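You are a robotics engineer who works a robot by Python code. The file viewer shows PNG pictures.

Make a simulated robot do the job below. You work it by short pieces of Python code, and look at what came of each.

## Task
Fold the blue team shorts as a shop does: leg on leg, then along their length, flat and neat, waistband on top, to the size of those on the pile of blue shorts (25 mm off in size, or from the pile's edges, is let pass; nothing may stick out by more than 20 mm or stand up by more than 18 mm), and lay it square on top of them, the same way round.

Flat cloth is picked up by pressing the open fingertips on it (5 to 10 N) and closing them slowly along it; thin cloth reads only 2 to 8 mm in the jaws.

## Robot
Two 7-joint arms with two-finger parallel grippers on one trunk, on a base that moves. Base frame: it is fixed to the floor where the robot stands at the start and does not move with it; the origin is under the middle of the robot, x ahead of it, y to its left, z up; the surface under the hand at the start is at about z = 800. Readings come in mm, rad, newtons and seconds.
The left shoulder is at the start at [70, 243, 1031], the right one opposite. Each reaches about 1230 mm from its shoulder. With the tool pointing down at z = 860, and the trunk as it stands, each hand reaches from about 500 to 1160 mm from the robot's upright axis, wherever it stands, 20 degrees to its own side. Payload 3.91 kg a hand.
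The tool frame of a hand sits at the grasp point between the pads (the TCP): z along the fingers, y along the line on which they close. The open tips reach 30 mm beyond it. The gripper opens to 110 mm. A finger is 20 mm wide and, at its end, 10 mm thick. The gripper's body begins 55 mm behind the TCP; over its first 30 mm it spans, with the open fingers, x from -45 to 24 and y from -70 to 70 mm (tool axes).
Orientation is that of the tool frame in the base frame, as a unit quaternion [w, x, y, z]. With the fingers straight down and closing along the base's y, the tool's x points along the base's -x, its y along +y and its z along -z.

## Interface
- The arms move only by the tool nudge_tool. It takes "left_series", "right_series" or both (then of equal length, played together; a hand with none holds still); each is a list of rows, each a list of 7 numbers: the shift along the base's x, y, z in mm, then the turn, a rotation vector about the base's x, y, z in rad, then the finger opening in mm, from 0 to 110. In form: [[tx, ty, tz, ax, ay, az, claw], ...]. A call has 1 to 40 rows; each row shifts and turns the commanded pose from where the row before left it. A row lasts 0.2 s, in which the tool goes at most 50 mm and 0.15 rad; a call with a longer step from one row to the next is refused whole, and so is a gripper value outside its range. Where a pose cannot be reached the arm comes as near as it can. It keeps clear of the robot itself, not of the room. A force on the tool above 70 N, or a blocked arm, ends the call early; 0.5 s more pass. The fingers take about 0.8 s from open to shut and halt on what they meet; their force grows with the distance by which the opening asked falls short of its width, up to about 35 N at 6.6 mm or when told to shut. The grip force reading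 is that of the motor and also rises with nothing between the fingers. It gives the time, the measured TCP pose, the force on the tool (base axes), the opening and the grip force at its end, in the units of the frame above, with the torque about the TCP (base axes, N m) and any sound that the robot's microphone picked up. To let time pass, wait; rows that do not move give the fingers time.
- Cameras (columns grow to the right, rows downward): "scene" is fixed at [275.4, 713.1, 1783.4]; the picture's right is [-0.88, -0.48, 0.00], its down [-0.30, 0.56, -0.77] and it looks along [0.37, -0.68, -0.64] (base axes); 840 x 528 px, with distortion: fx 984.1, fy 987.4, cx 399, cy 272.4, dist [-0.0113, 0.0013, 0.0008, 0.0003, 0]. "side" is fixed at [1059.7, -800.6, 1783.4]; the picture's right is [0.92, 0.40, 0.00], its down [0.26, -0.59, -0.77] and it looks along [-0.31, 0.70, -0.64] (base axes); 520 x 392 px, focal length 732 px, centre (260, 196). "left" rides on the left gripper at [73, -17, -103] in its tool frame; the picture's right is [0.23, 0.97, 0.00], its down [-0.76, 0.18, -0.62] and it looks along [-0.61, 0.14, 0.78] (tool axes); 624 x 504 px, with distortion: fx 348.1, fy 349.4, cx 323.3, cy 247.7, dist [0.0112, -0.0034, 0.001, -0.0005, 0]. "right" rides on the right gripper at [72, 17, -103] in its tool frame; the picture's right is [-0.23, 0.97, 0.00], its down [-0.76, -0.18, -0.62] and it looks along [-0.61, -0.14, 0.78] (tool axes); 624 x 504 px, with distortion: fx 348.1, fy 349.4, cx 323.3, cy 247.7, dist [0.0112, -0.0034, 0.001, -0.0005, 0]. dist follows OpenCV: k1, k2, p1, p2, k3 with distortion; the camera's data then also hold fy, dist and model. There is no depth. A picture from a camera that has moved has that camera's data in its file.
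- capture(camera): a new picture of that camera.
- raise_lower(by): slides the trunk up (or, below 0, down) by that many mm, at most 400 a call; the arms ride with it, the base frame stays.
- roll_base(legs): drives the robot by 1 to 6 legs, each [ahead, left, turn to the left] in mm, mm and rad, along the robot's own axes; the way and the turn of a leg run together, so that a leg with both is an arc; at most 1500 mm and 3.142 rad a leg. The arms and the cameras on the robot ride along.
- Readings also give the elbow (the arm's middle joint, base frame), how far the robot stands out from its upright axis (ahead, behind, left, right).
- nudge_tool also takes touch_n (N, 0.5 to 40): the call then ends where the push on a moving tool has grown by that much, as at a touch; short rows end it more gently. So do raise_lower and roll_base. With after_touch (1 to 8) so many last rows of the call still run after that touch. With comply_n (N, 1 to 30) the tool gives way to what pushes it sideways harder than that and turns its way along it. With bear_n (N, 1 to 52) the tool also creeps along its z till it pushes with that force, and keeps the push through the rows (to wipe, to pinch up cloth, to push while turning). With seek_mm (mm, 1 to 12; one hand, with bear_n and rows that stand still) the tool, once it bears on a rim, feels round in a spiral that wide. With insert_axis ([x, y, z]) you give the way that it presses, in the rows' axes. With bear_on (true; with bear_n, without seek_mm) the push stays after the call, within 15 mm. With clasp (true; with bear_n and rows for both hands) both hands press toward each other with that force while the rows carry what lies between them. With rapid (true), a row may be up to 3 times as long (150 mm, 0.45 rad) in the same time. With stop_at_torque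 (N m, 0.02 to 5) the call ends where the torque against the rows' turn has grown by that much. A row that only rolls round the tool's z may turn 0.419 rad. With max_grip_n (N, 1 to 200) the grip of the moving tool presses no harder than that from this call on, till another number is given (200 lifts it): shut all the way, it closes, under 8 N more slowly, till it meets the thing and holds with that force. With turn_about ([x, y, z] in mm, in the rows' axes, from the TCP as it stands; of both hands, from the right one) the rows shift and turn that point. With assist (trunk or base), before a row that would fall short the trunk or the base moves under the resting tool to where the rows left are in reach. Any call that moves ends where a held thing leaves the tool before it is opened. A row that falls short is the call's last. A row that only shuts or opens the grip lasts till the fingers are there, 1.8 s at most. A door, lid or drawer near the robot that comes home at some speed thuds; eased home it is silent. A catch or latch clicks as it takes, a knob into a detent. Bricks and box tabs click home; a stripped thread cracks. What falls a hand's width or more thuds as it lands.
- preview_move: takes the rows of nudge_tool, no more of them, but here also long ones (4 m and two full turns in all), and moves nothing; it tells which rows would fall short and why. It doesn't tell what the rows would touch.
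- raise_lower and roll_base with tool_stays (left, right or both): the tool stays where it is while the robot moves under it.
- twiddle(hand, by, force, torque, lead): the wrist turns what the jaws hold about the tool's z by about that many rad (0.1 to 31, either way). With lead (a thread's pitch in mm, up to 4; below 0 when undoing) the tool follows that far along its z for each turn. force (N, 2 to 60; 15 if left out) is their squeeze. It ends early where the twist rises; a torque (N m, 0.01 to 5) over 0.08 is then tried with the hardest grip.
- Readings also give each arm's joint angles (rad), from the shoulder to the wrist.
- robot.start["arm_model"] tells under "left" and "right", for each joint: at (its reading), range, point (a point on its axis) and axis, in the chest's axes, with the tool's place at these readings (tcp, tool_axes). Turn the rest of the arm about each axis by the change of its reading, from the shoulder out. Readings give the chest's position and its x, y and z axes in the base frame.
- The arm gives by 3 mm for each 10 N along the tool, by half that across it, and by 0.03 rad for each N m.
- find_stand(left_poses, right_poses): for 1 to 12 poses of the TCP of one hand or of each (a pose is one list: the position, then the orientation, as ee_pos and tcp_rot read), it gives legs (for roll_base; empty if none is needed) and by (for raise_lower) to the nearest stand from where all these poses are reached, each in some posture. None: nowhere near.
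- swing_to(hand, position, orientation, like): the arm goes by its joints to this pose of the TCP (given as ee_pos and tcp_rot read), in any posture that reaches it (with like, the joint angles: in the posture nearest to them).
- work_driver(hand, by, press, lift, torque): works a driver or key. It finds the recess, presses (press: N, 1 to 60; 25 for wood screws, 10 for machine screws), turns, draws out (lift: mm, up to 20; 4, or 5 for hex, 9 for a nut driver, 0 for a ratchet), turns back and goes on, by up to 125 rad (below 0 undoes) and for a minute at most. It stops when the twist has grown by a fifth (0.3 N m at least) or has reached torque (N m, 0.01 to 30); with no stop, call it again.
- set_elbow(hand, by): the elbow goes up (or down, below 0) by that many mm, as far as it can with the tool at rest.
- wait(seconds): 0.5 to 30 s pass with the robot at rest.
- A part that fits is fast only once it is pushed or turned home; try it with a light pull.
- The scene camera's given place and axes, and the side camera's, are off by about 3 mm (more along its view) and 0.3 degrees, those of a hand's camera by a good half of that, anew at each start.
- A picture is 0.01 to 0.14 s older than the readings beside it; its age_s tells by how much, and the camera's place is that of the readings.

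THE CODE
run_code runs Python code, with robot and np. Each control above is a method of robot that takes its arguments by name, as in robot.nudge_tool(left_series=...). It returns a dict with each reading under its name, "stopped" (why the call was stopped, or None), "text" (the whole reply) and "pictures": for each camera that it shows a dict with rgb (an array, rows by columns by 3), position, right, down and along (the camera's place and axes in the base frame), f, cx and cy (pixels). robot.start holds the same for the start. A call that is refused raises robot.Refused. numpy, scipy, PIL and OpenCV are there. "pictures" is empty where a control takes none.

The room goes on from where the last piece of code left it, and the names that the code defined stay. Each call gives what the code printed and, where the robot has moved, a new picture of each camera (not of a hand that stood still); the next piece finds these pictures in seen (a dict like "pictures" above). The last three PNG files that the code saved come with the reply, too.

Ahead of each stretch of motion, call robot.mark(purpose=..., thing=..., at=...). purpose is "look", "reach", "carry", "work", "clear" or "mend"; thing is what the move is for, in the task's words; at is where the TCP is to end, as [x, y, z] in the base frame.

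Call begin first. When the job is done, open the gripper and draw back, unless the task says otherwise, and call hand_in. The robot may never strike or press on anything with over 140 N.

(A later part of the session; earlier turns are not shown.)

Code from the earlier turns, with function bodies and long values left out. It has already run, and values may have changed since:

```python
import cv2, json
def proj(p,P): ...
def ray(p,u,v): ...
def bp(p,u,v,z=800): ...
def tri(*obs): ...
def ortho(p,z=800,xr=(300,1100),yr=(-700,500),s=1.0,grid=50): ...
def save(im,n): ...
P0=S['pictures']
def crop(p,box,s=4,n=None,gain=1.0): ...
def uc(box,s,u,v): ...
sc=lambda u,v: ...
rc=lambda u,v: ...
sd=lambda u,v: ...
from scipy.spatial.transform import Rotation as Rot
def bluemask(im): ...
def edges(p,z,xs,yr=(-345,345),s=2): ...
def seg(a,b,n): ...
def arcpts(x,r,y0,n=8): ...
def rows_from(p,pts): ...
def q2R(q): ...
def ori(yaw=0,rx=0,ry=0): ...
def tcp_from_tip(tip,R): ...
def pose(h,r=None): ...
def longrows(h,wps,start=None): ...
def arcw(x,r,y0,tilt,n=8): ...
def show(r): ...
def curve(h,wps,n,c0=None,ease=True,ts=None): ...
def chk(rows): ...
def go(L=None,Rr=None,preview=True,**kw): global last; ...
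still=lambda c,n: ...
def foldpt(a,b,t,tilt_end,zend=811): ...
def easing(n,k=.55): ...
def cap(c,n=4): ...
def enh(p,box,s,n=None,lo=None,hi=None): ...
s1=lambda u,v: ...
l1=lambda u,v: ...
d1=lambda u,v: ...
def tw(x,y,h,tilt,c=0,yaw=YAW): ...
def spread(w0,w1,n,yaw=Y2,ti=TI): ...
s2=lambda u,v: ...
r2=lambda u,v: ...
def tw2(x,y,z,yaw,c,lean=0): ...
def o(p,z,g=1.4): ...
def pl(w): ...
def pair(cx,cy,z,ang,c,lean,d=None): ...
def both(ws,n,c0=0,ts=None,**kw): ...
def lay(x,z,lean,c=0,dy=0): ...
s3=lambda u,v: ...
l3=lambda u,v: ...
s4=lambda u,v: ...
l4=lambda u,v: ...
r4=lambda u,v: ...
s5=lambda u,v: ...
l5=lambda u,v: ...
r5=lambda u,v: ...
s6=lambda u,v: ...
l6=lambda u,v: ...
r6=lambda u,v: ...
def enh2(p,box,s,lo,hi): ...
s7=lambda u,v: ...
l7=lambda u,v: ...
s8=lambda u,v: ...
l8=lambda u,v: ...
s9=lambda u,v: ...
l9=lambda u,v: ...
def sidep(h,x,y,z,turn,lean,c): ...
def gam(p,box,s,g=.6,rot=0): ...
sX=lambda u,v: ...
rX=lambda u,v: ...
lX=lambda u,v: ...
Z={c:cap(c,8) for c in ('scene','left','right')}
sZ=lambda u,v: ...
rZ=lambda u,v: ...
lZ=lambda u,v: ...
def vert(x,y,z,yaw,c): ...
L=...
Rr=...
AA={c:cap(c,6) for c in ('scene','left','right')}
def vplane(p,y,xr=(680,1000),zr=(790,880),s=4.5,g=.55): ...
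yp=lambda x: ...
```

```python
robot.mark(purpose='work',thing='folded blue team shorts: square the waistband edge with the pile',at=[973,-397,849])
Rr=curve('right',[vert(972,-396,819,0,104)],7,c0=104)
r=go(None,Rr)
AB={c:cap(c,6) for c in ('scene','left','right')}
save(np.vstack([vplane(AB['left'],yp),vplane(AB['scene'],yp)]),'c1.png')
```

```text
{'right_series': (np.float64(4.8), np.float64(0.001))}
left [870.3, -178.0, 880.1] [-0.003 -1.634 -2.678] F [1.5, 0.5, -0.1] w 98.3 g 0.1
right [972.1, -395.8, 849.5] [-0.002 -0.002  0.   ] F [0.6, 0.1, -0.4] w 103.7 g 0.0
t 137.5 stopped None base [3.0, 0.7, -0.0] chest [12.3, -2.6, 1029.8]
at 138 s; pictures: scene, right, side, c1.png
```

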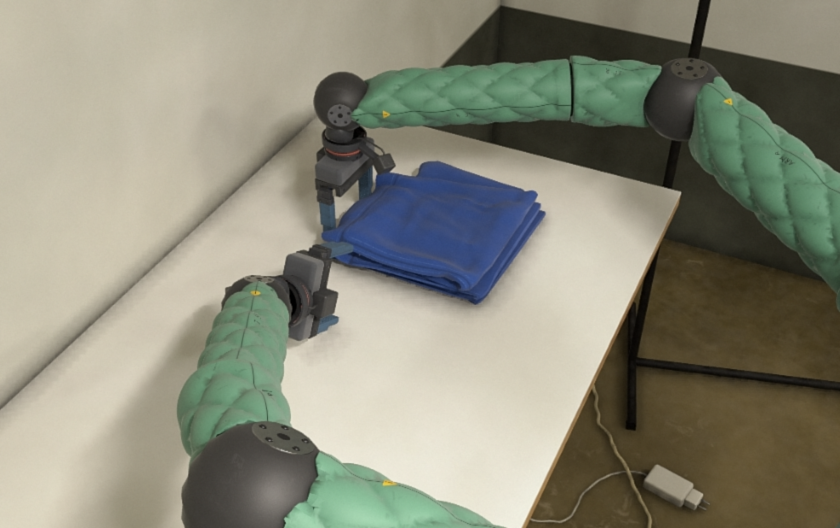

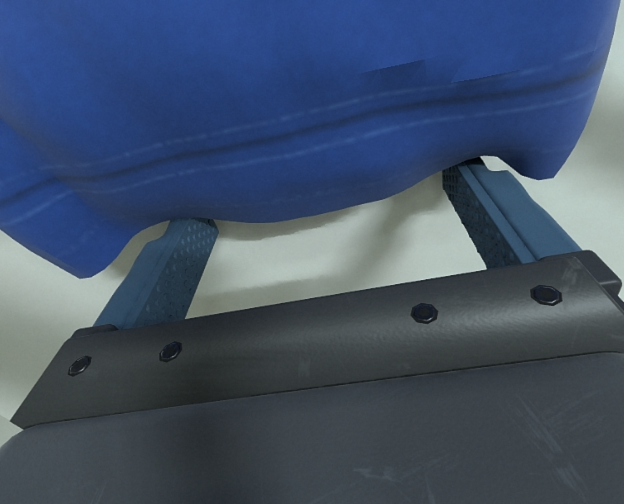

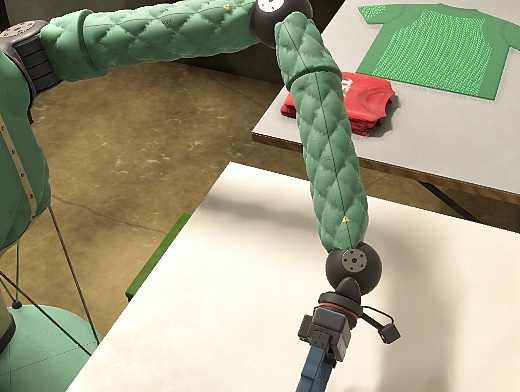

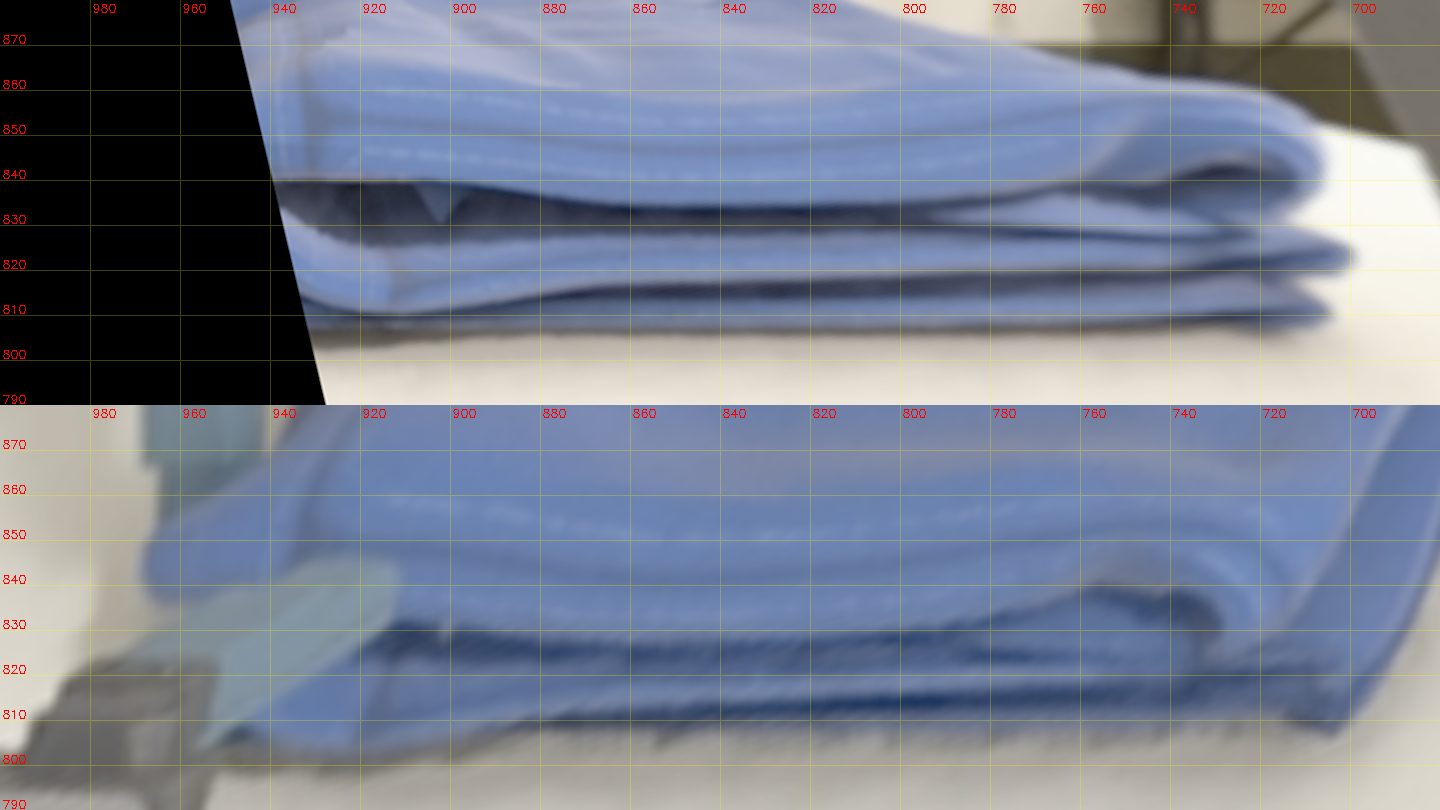

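```python
robot.mark(purpose='work',thing='folded blue team shorts: pat the spine and the corners flat',at=[900,-321,860])
YR=-0.646
L=curve('left',[sidep('l',875,-225,885,-1.3,.9,90),sidep('l',890,-290,900,-.55,.35,70),vert(900,-321,866,-np.pi/2,60)],20,c0=98,ts=[0,.2,.66,1])
Rr=curve('right',[vert(993,-396,820,0,104),vert(995,-415,880,-.1,100),vert(960,-490,890,-.45,88),vert(933,-528,864,YR,81)],20,c0=104,ts=[0,.2,.45,.72,1])
r=go(L,Rr)
AC={c:cap(c,4) for c in ('scene','left','right')}
```

```text
{'left_series': (np.float64(13.3), np.float64(0.128)), 'right_series': (np.float64(23.9), np.float64(0.082))}
left [900.4, -320.9, 895.8] [-0.002  0.002 -1.574] F [0.4, 0.3, 0.1] w 60.2 g 0.0
right [932.7, -528.5, 894.0] [ 0.     0.002 -0.649] F [0.1, 0.0, -0.2] w 82.7 g 0.1
t 143.4 stopped None base [3.0, 0.7, -0.0] chest [11.9, -6.0, 1029.6]
at 143 s; pictures: scene, right, left, side
```

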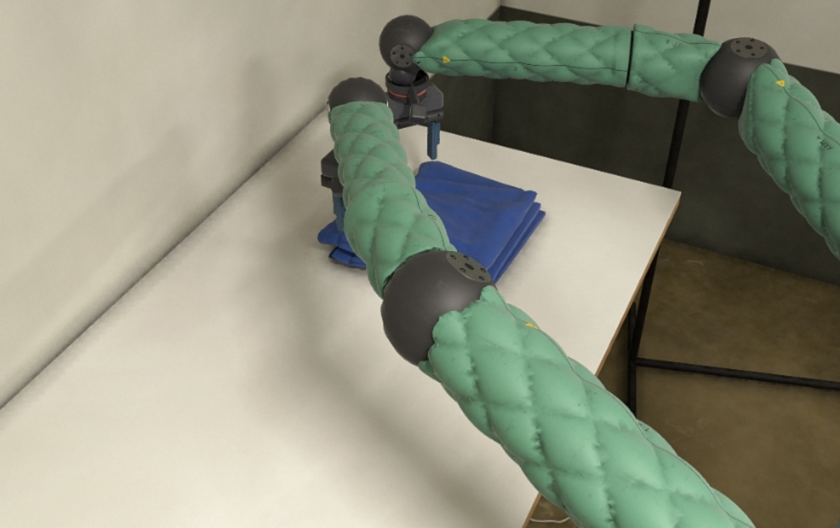

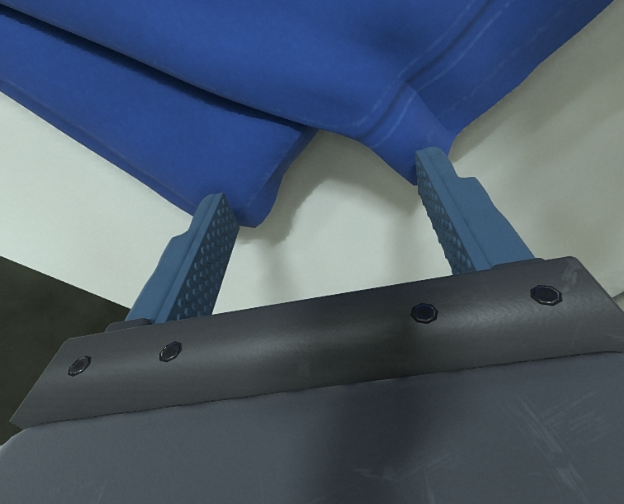

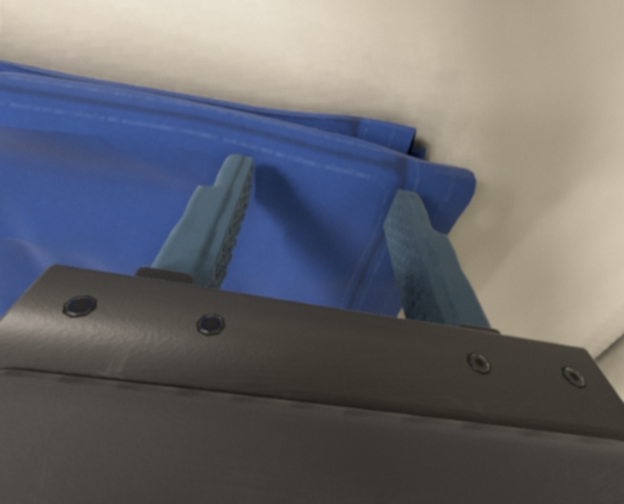

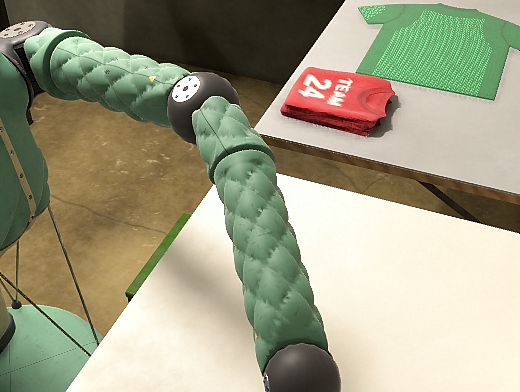

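```python
r=go(curve('left',[vert(900,-321,836,-np.pi/2,60)],4,c0=60),curve('right',[vert(932,-529,830,YR,82)],4,c0=82))
last=robot.nudge_tool(left_series=still(60,8),right_series=still(82,8),bear_n=15); show(last)
```

```text
{'left_series': (np.float64(9.0), np.float64(0.001)), 'right_series': (np.float64(10.3), np.float64(0.001))}
left [900.3, -321.3, 866.0] [ 0.004  0.    -1.576] F [0.0, -0.3, 1.5] w 60.2 g 0.0
right [931.8, -529.2, 859.8] [-0.004  0.    -0.641] F [0.0, 0.7, 1.7] w 82.6 g 0.1
t 145.2 stopped None base [3.0, 0.7, -0.0] chest [11.5, -5.7, 1029.6]
left [900.5, -321.1, 853.1] [ 0.002 -0.007 -1.574] F [0.4, -1.7, 12.5] w 59.9 g 0.0
right [932.3, -528.2, 848.2] [-0.004 -0.004 -0.645] F [1.0, 2.3, 12.5] w 81.6 g 0.1
t 147.9 stopped None base [3.0, 0.7, -0.0] chest [9.4, -4.5, 1029.7]
at 148 s; pictures: scene, right, left, side
```

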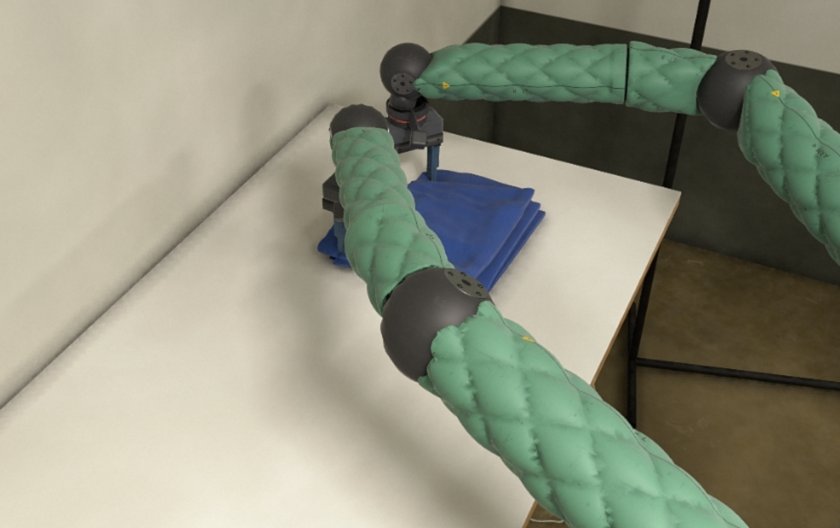

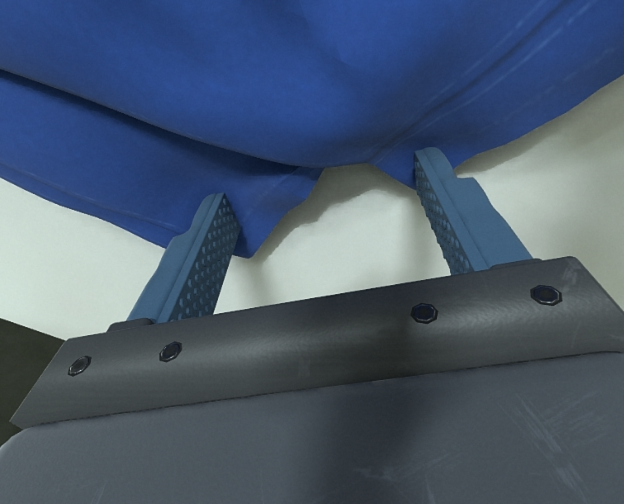

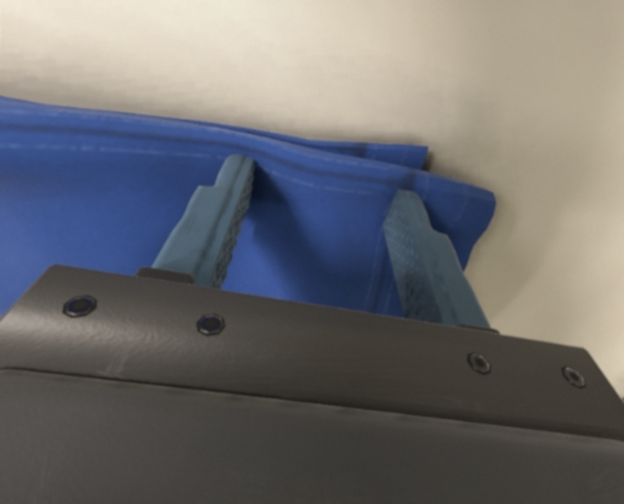

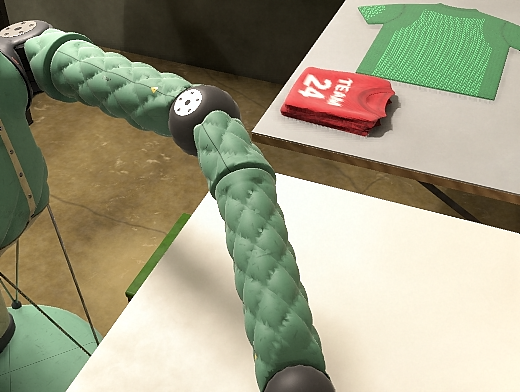

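```python
robot.mark(purpose='work',thing='folded blue team shorts: pat the cross fold flat',at=[764,-326,856])
L=curve('left',[vert(898,-321,868,-np.pi/2,60),vert(830,-323,888,-np.pi/2,60),vert(764,-326,872,-np.pi/2,60)],12,c0=60,ts=[0,.25,.62,1])
Rr=curve('right',[vert(930,-528,866,-.6,82),vert(830,-515,890,-.3,92),vert(730,-503,872,0.03,98)],12,c0=82,ts=[0,.25,.62,1])
r=go(L,Rr)
```

```text
{'left_series': (np.float64(24.8), np.float64(0.002)), 'right_series': (np.float64(36.6), np.float64(0.088))}
left [763.4, -326.3, 896.4] [ 0.002  0.007 -1.574] F [0.3, -0.2, -0.1] w 60.2 g 0.1
right [729.5, -503.4, 896.0] [ 0.002 -0.002  0.03 ] F [0.0, 0.1, 0.0] w 97.6 g 0.0
t 151.2 stopped None base [3.0, 0.7, -0.0] chest [10.0, -5.9, 1028.3]
at 151 s; pictures: scene, right, left, side
```

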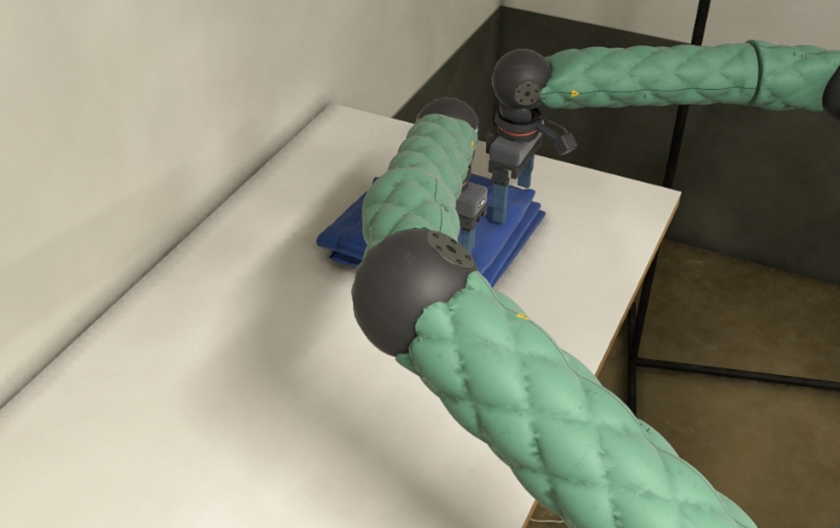

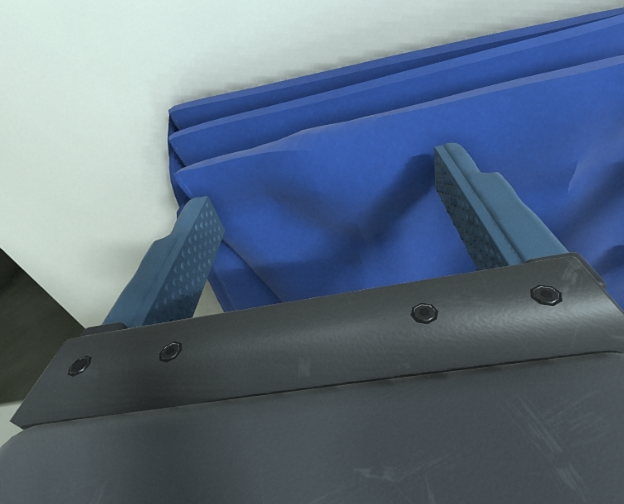

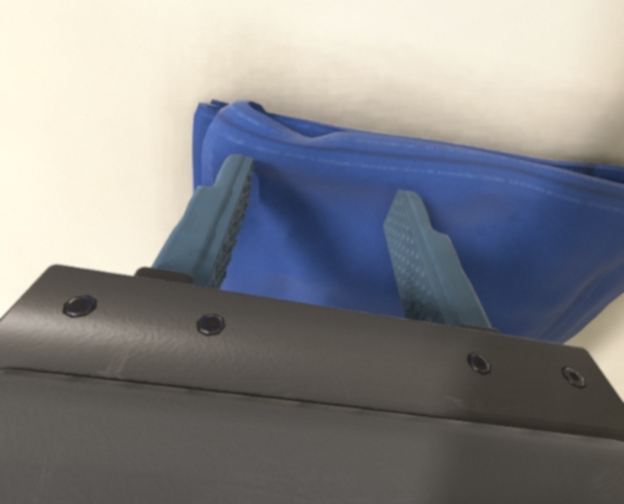

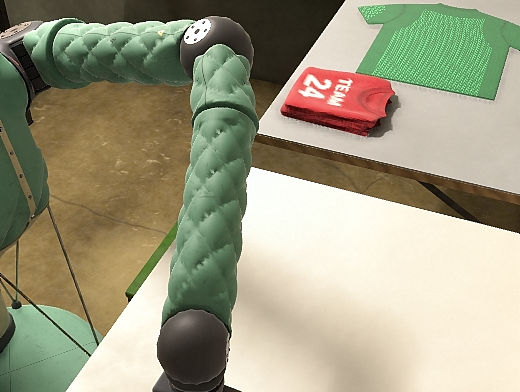

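```python
AD={c:cap(c,4) for c in ('scene','left','right')}
print('fold R',tri((AD['scene'],535,191),(AD['right'],175,172)))
a=ortho(AD['left'],850,(680,860),(-400,-280),4.5,20); b=ortho(AD['right'],840,(680,860),(-600,-400),4.5,20)
save(((np.hstack([a,b])/255.)**.7*255).astype(np.uint8),'c1.png')
```

```text
fold R (array([ 715.00756599, -569.04995935,  851.78080278]), [array([0.6, 0.3]), array([0.9, 2.1])])
at 151 s; pictures: c1.png
```

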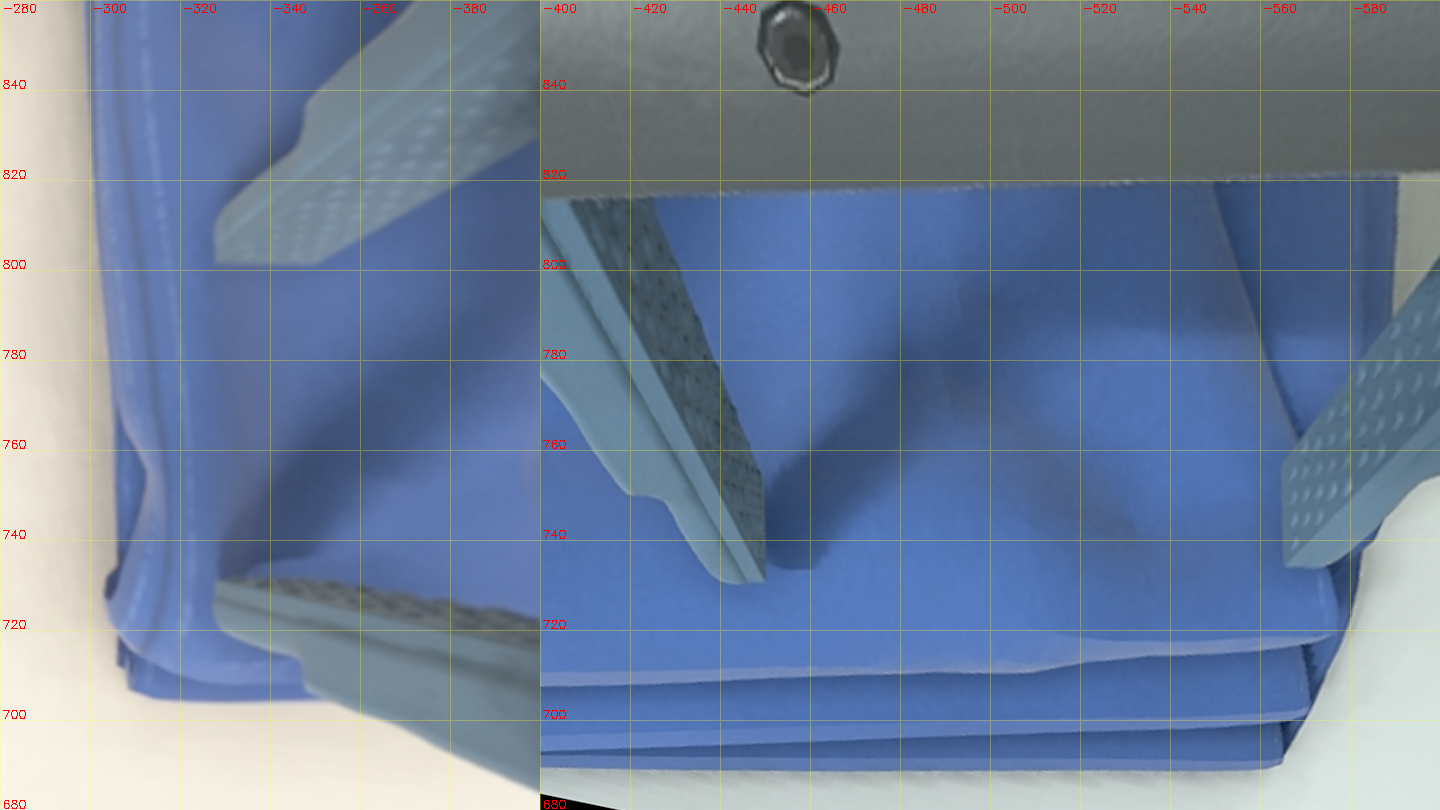

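```python
r=go(curve('left',[vert(760,-323,838,-np.pi/2,60)],4,c0=60),curve('right',[vert(724,-504,834,.03,98)],4,c0=98))
last=robot.nudge_tool(left_series=still(60,8),right_series=still(98,8),bear_n=18); show(last)
```

```text
{'left_series': (np.float64(8.7), np.float64(0.002)), 'right_series': (np.float64(9.8), np.float64(0.001))}
left [759.4, -322.3, 868.6] [-0.002 -0.002 -1.565] F [-0.1, -0.4, 1.4] w 60.2 g 0.1
right [723.6, -504.1, 865.1] [ 0.006 -0.004  0.03 ] F [0.0, 0.4, 3.4] w 97.6 g 0.0
t 152.5 stopped None base [3.0, 0.7, -0.0] chest [9.4, -5.7, 1028.5]
left [759.7, -323.1, 853.3] [-0.004 -0.007 -1.564] F [-0.8, -1.6, 13.3] w 60.1 g 0.1
right [724.0, -503.7, 853.5] [ 0.008 -0.002  0.03 ] F [-1.0, 1.7, 14.7] w 97.7 g 0.2
t 154.4 stopped None base [3.0, 0.7, -0.0] chest [7.2, -4.6, 1028.6]
at 155 s; pictures: scene, right, left, side
```

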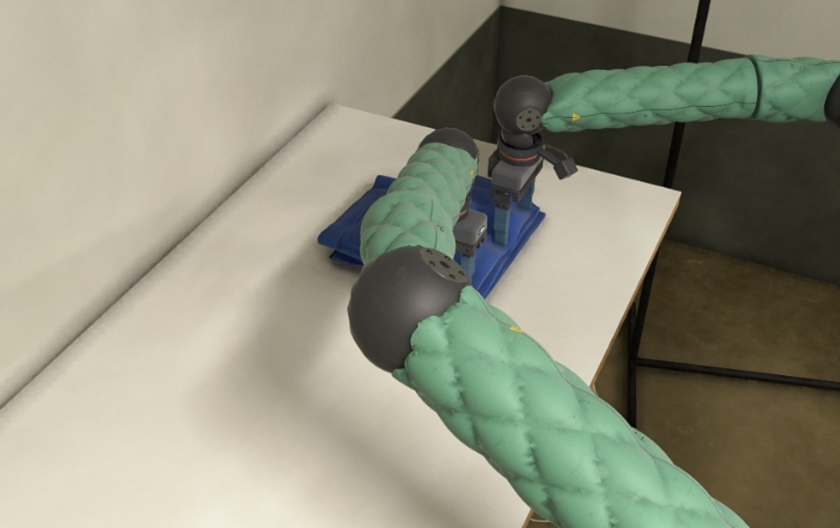

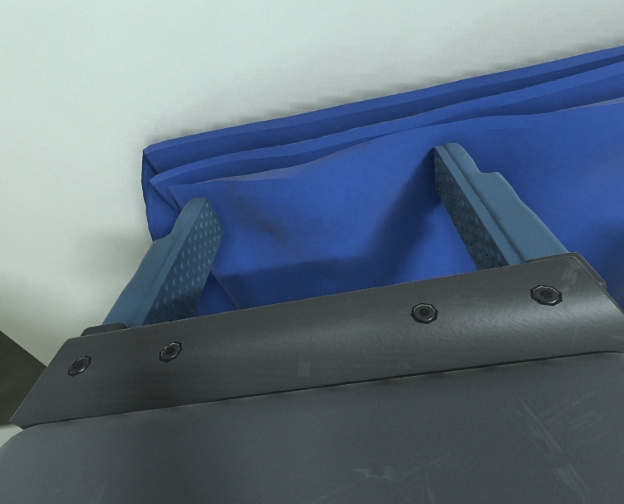

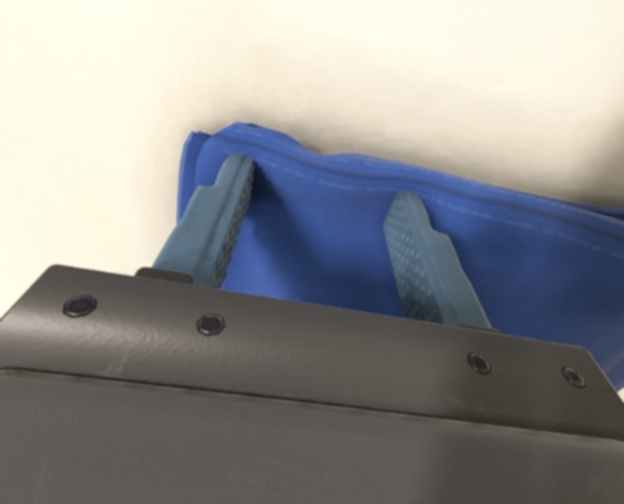

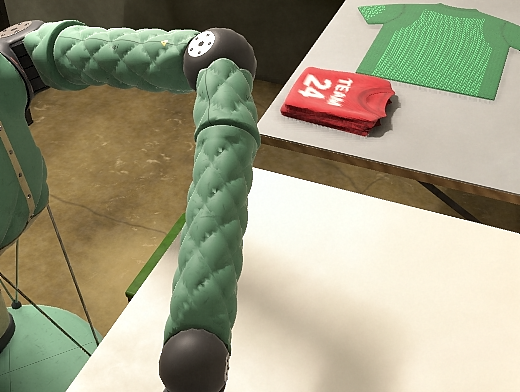

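```python
robot.mark(purpose='clear',thing='folded blue team shorts on the pile',at=[845,-150,885])
def lx(x,y,z,t,c):
    R=Rot.from_rotvec([-t,0,0])*ori(-np.pi/2); return (tcp_from_tip([x,y,z],R),R,c)
def ly(x,y,z,t,c):
    R=Rot.from_rotvec([0,-t,0])*ori(0); return (tcp_from_tip([x,y,z],R),R,c)
L=curve('left',[lx(762,-321,872,0.03,62),lx(800,-250,890,.35,90),lx(845,-170,862,.72,110)],12,c0=60,ts=[0,.25,.6,1])
Rr=curve('right',[ly(722,-504,872,0.03,98),ly(670,-490,888,.35,105),ly(615,-470,862,.72,110)],12,c0=98,ts=[0,.25,.6,1])
r=go(L,Rr)
AE={c:cap(c,8) for c in ('scene','left','right')}
```

```text
{'left_series': (np.float64(33.9), np.float64(0.097)), 'right_series': (np.float64(24.1), np.float64(0.097))}
left [845.0, -149.6, 877.9] [-0.552 -0.559 -1.501] F [0.6, 0.5, -0.1] w 110.0 g 0.0
right [594.6, -470.8, 878.1] [-0.006 -0.713 -0.002] F [0.1, -0.4, -0.3] w 109.6 g 0.0
t 157.8 stopped None base [3.0, 0.7, -0.0] chest [8.3, -4.0, 1031.1]
at 158 s; pictures: scene, right, left, side
```

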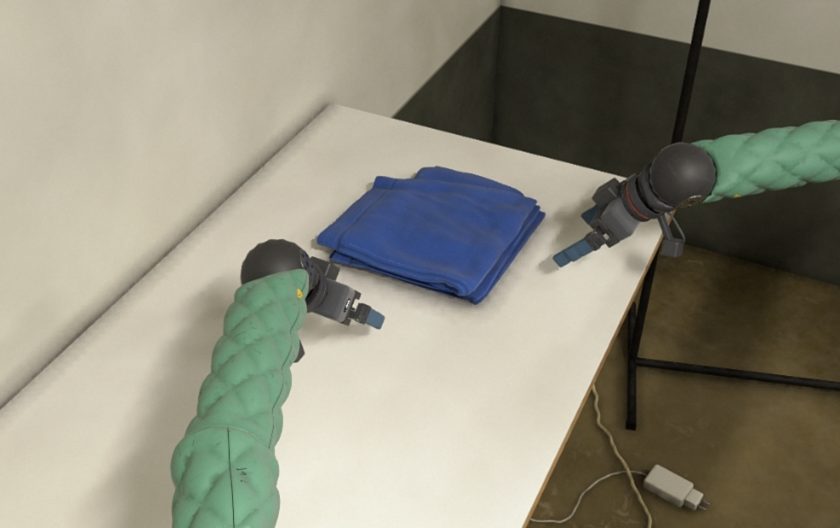

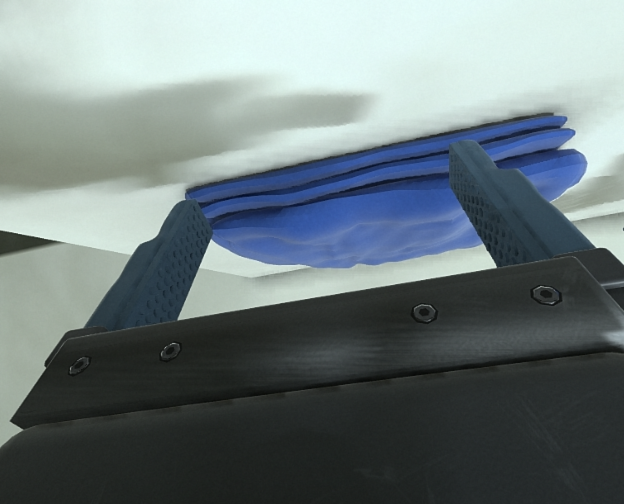

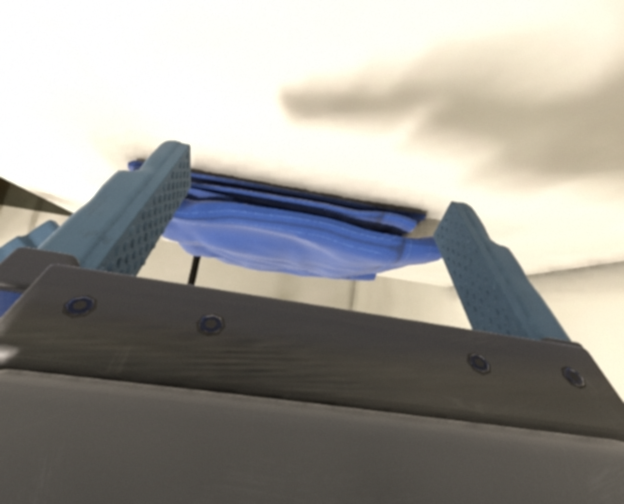

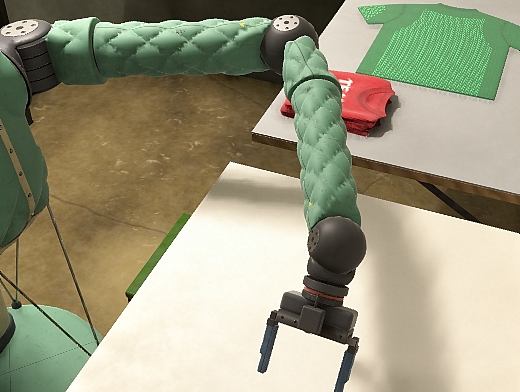

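```python
def xplane(p,x,yr=(-620,-290),zr=(790,880),s=4.36,g=.55):
    ys=np.arange(yr[1],yr[0],-1/s); zs=np.arange(zr[1],zr[0],-1/s)
    Zg,Yg=np.meshgrid(zs,ys,indexing='ij'); Xg=x(Yg)
    uv=proj(p,np.stack([Xg,Yg,Zg],-1)).astype(np.float32)
    im=cv2.remap(np.ascontiguousarray(p['rgb']),uv[...,0],uv[...,1],cv2.INTER_CUBIC)
    im=((im/255.)**g*255).astype(np.uint8); ov=im.copy()
    for z in range(zr[0],zr[1],10): cv2.line(ov,(0,int((zr[1]-z)*s)),(im.shape[1],int((zr[1]-z)*s)),(255,255,0),1)
    for y in range(yr[0],yr[1],20): cv2.line(ov,(int((yr[1]-y)*s),0),(int((yr[1]-y)*s),im.shape[0]),(255,255,0),1)
    im=cv2.addWeighted(im,.75,ov,.25,0)
    for z in range(zr[0],zr[1],10): cv2.putText(im,str(z),(2,int((zr[1]-z)*s)-2),0,.4,(255,0,0),1)
    for y in range(yr[0],yr[1],20): cv2.putText(im,str(y),(int((yr[1]-y)*s)+2,12),0,.4,(255,0,0),1)
    return im
a=vplane(AE['left'],lambda x:-306+0*x); b=xplane(AE['right'],lambda y:710+(-y-320)*.03)
n=min(a.shape[1],b.shape[1]); save(np.vstack([a[:,:n],b[:,:n]]),'c1.png')
save(gam(AE['scene'],(305,150,560,315),5.2,.7),'c2.png')
o1=ortho(AE['scene'],836,(660,1010),(-640,-270),2.2,20); o0=ortho(P0['scene'],818,(660,1010),(-640,-270),2.2,20)
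save(((np.hstack([o1,o0])/255.)**.7*255).astype(np.uint8),'c3.png')
print(AE['left']['position'],AE['right']['position'])
```

```text
[829.2 -28.4 909.6] [ 472.2 -452.6  907.7]
at 158 s; pictures: c1.png, c2.png, c3.png
```

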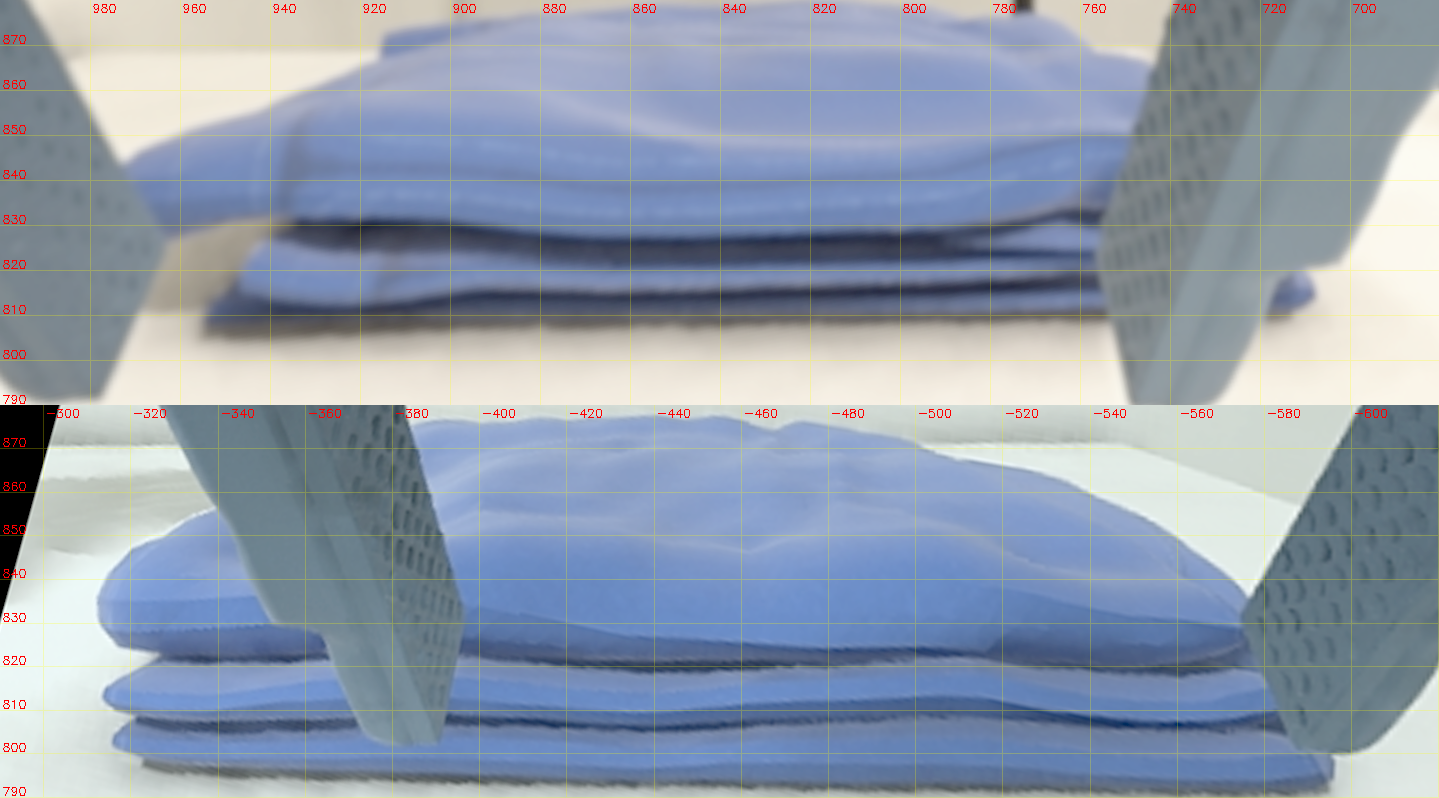

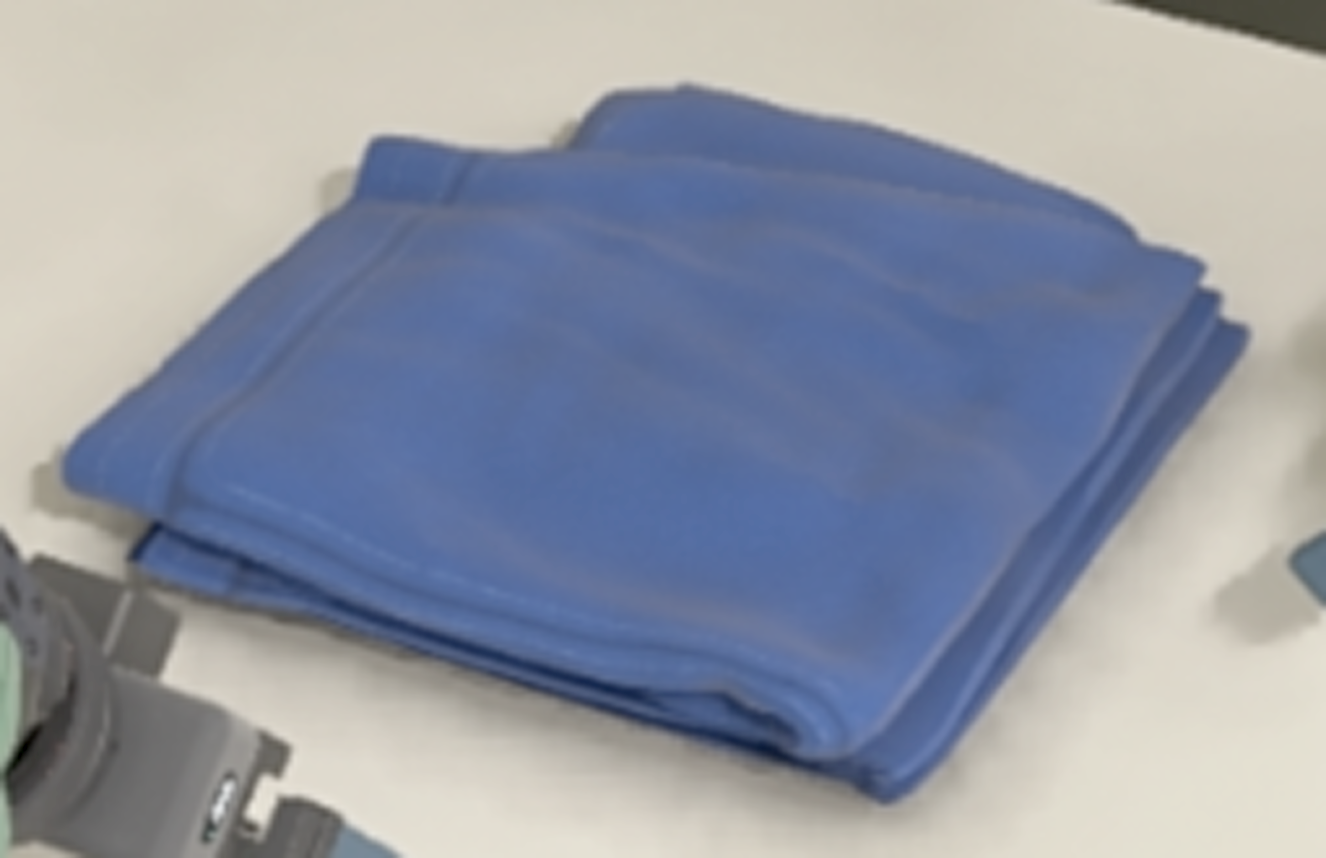

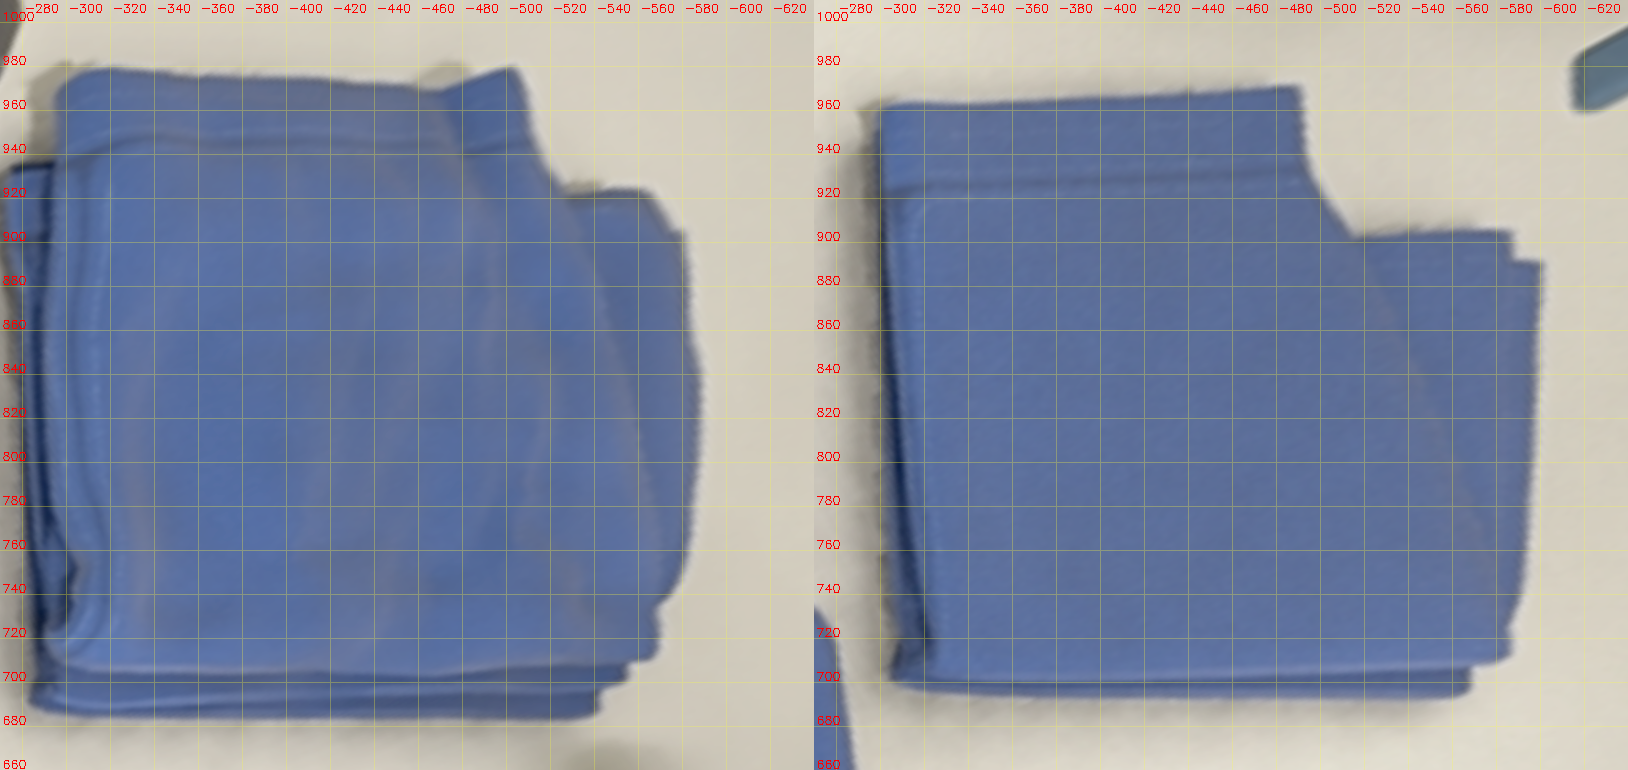

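```python
sc0=P0['scene']
c1=bp(sc0,680,191.5,800); c2=bp(sc0,332,104,800); c3=bp(sc0,150,270,800); print('table corners',c1.round(),c2.round(),c3.round())
def overlay(p,box,s,lines,pts=()):
    im=gam(p,box,s,.6)
    for ln,col in lines:
        uv=(proj(p,np.array(ln))-box[:2]+.5)*s-.5
        cv2.polylines(im,[uv.round().astype(np.int32)],False,col,1)
    return im
t=np.linspace(0,1,60)[:,None]
tab=[(c1+(c2-c1)*t,(255,0,0)),(c2+(c3-c2)*t*1.5,(255,0,0))]
# outer edges of waist half and legs as the scene camera sees them, put at trial heights
sE=lambda u,v:(AE['scene'],*uc((305,150),5.2,u,v))
we=[(378,138),(470,152),(570,149),(680,158),(800,172),(930,192),(1050,212),(1135,240),(1203,265)]
le=[(600,97),(683,85),(780,110),(880,128),(980,160),(1080,198),(1135,238)]
def lines(): 
    o=list(tab)
    for z,col in ((835,(0,255,0)),(845,(255,255,0)),(855,(255,0,255))):
        o.append((np.array([bp(*sE(*q),z) for q in we]),col))
    return o
def lines2():
    o=list(tab)
    for z,col in ((825,(0,255,255)),(835,(0,255,0)),(845,(255,255,0))):
        o.append((np.array([bp(*sE(*q),z) for q in le]),col))
    return o
bL=np.array([130,170,460,310]); bR=np.array([170,150,600,300])
save(np.vstack([overlay(AE['left'],bL,4.2,lines()),overlay(AE['left'],bL,4.2,lines2())]),'c1.png')
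save(np.vstack([overlay(AE['right'],bR,3.3,lines()),overlay(AE['right'],bR,3.3,lines2())]),'c2.png')
```

```text
table corners [ 518. -760.  800.] [1208. -727.  800.] [1190. -151.  800.]
code80:8: RuntimeWarning: invalid value encountered in cast
  cv2.polylines(im,[uv.round().astype(np.int32)],False,col,1)
at 158 s; pictures: c1.png, c2.png
```

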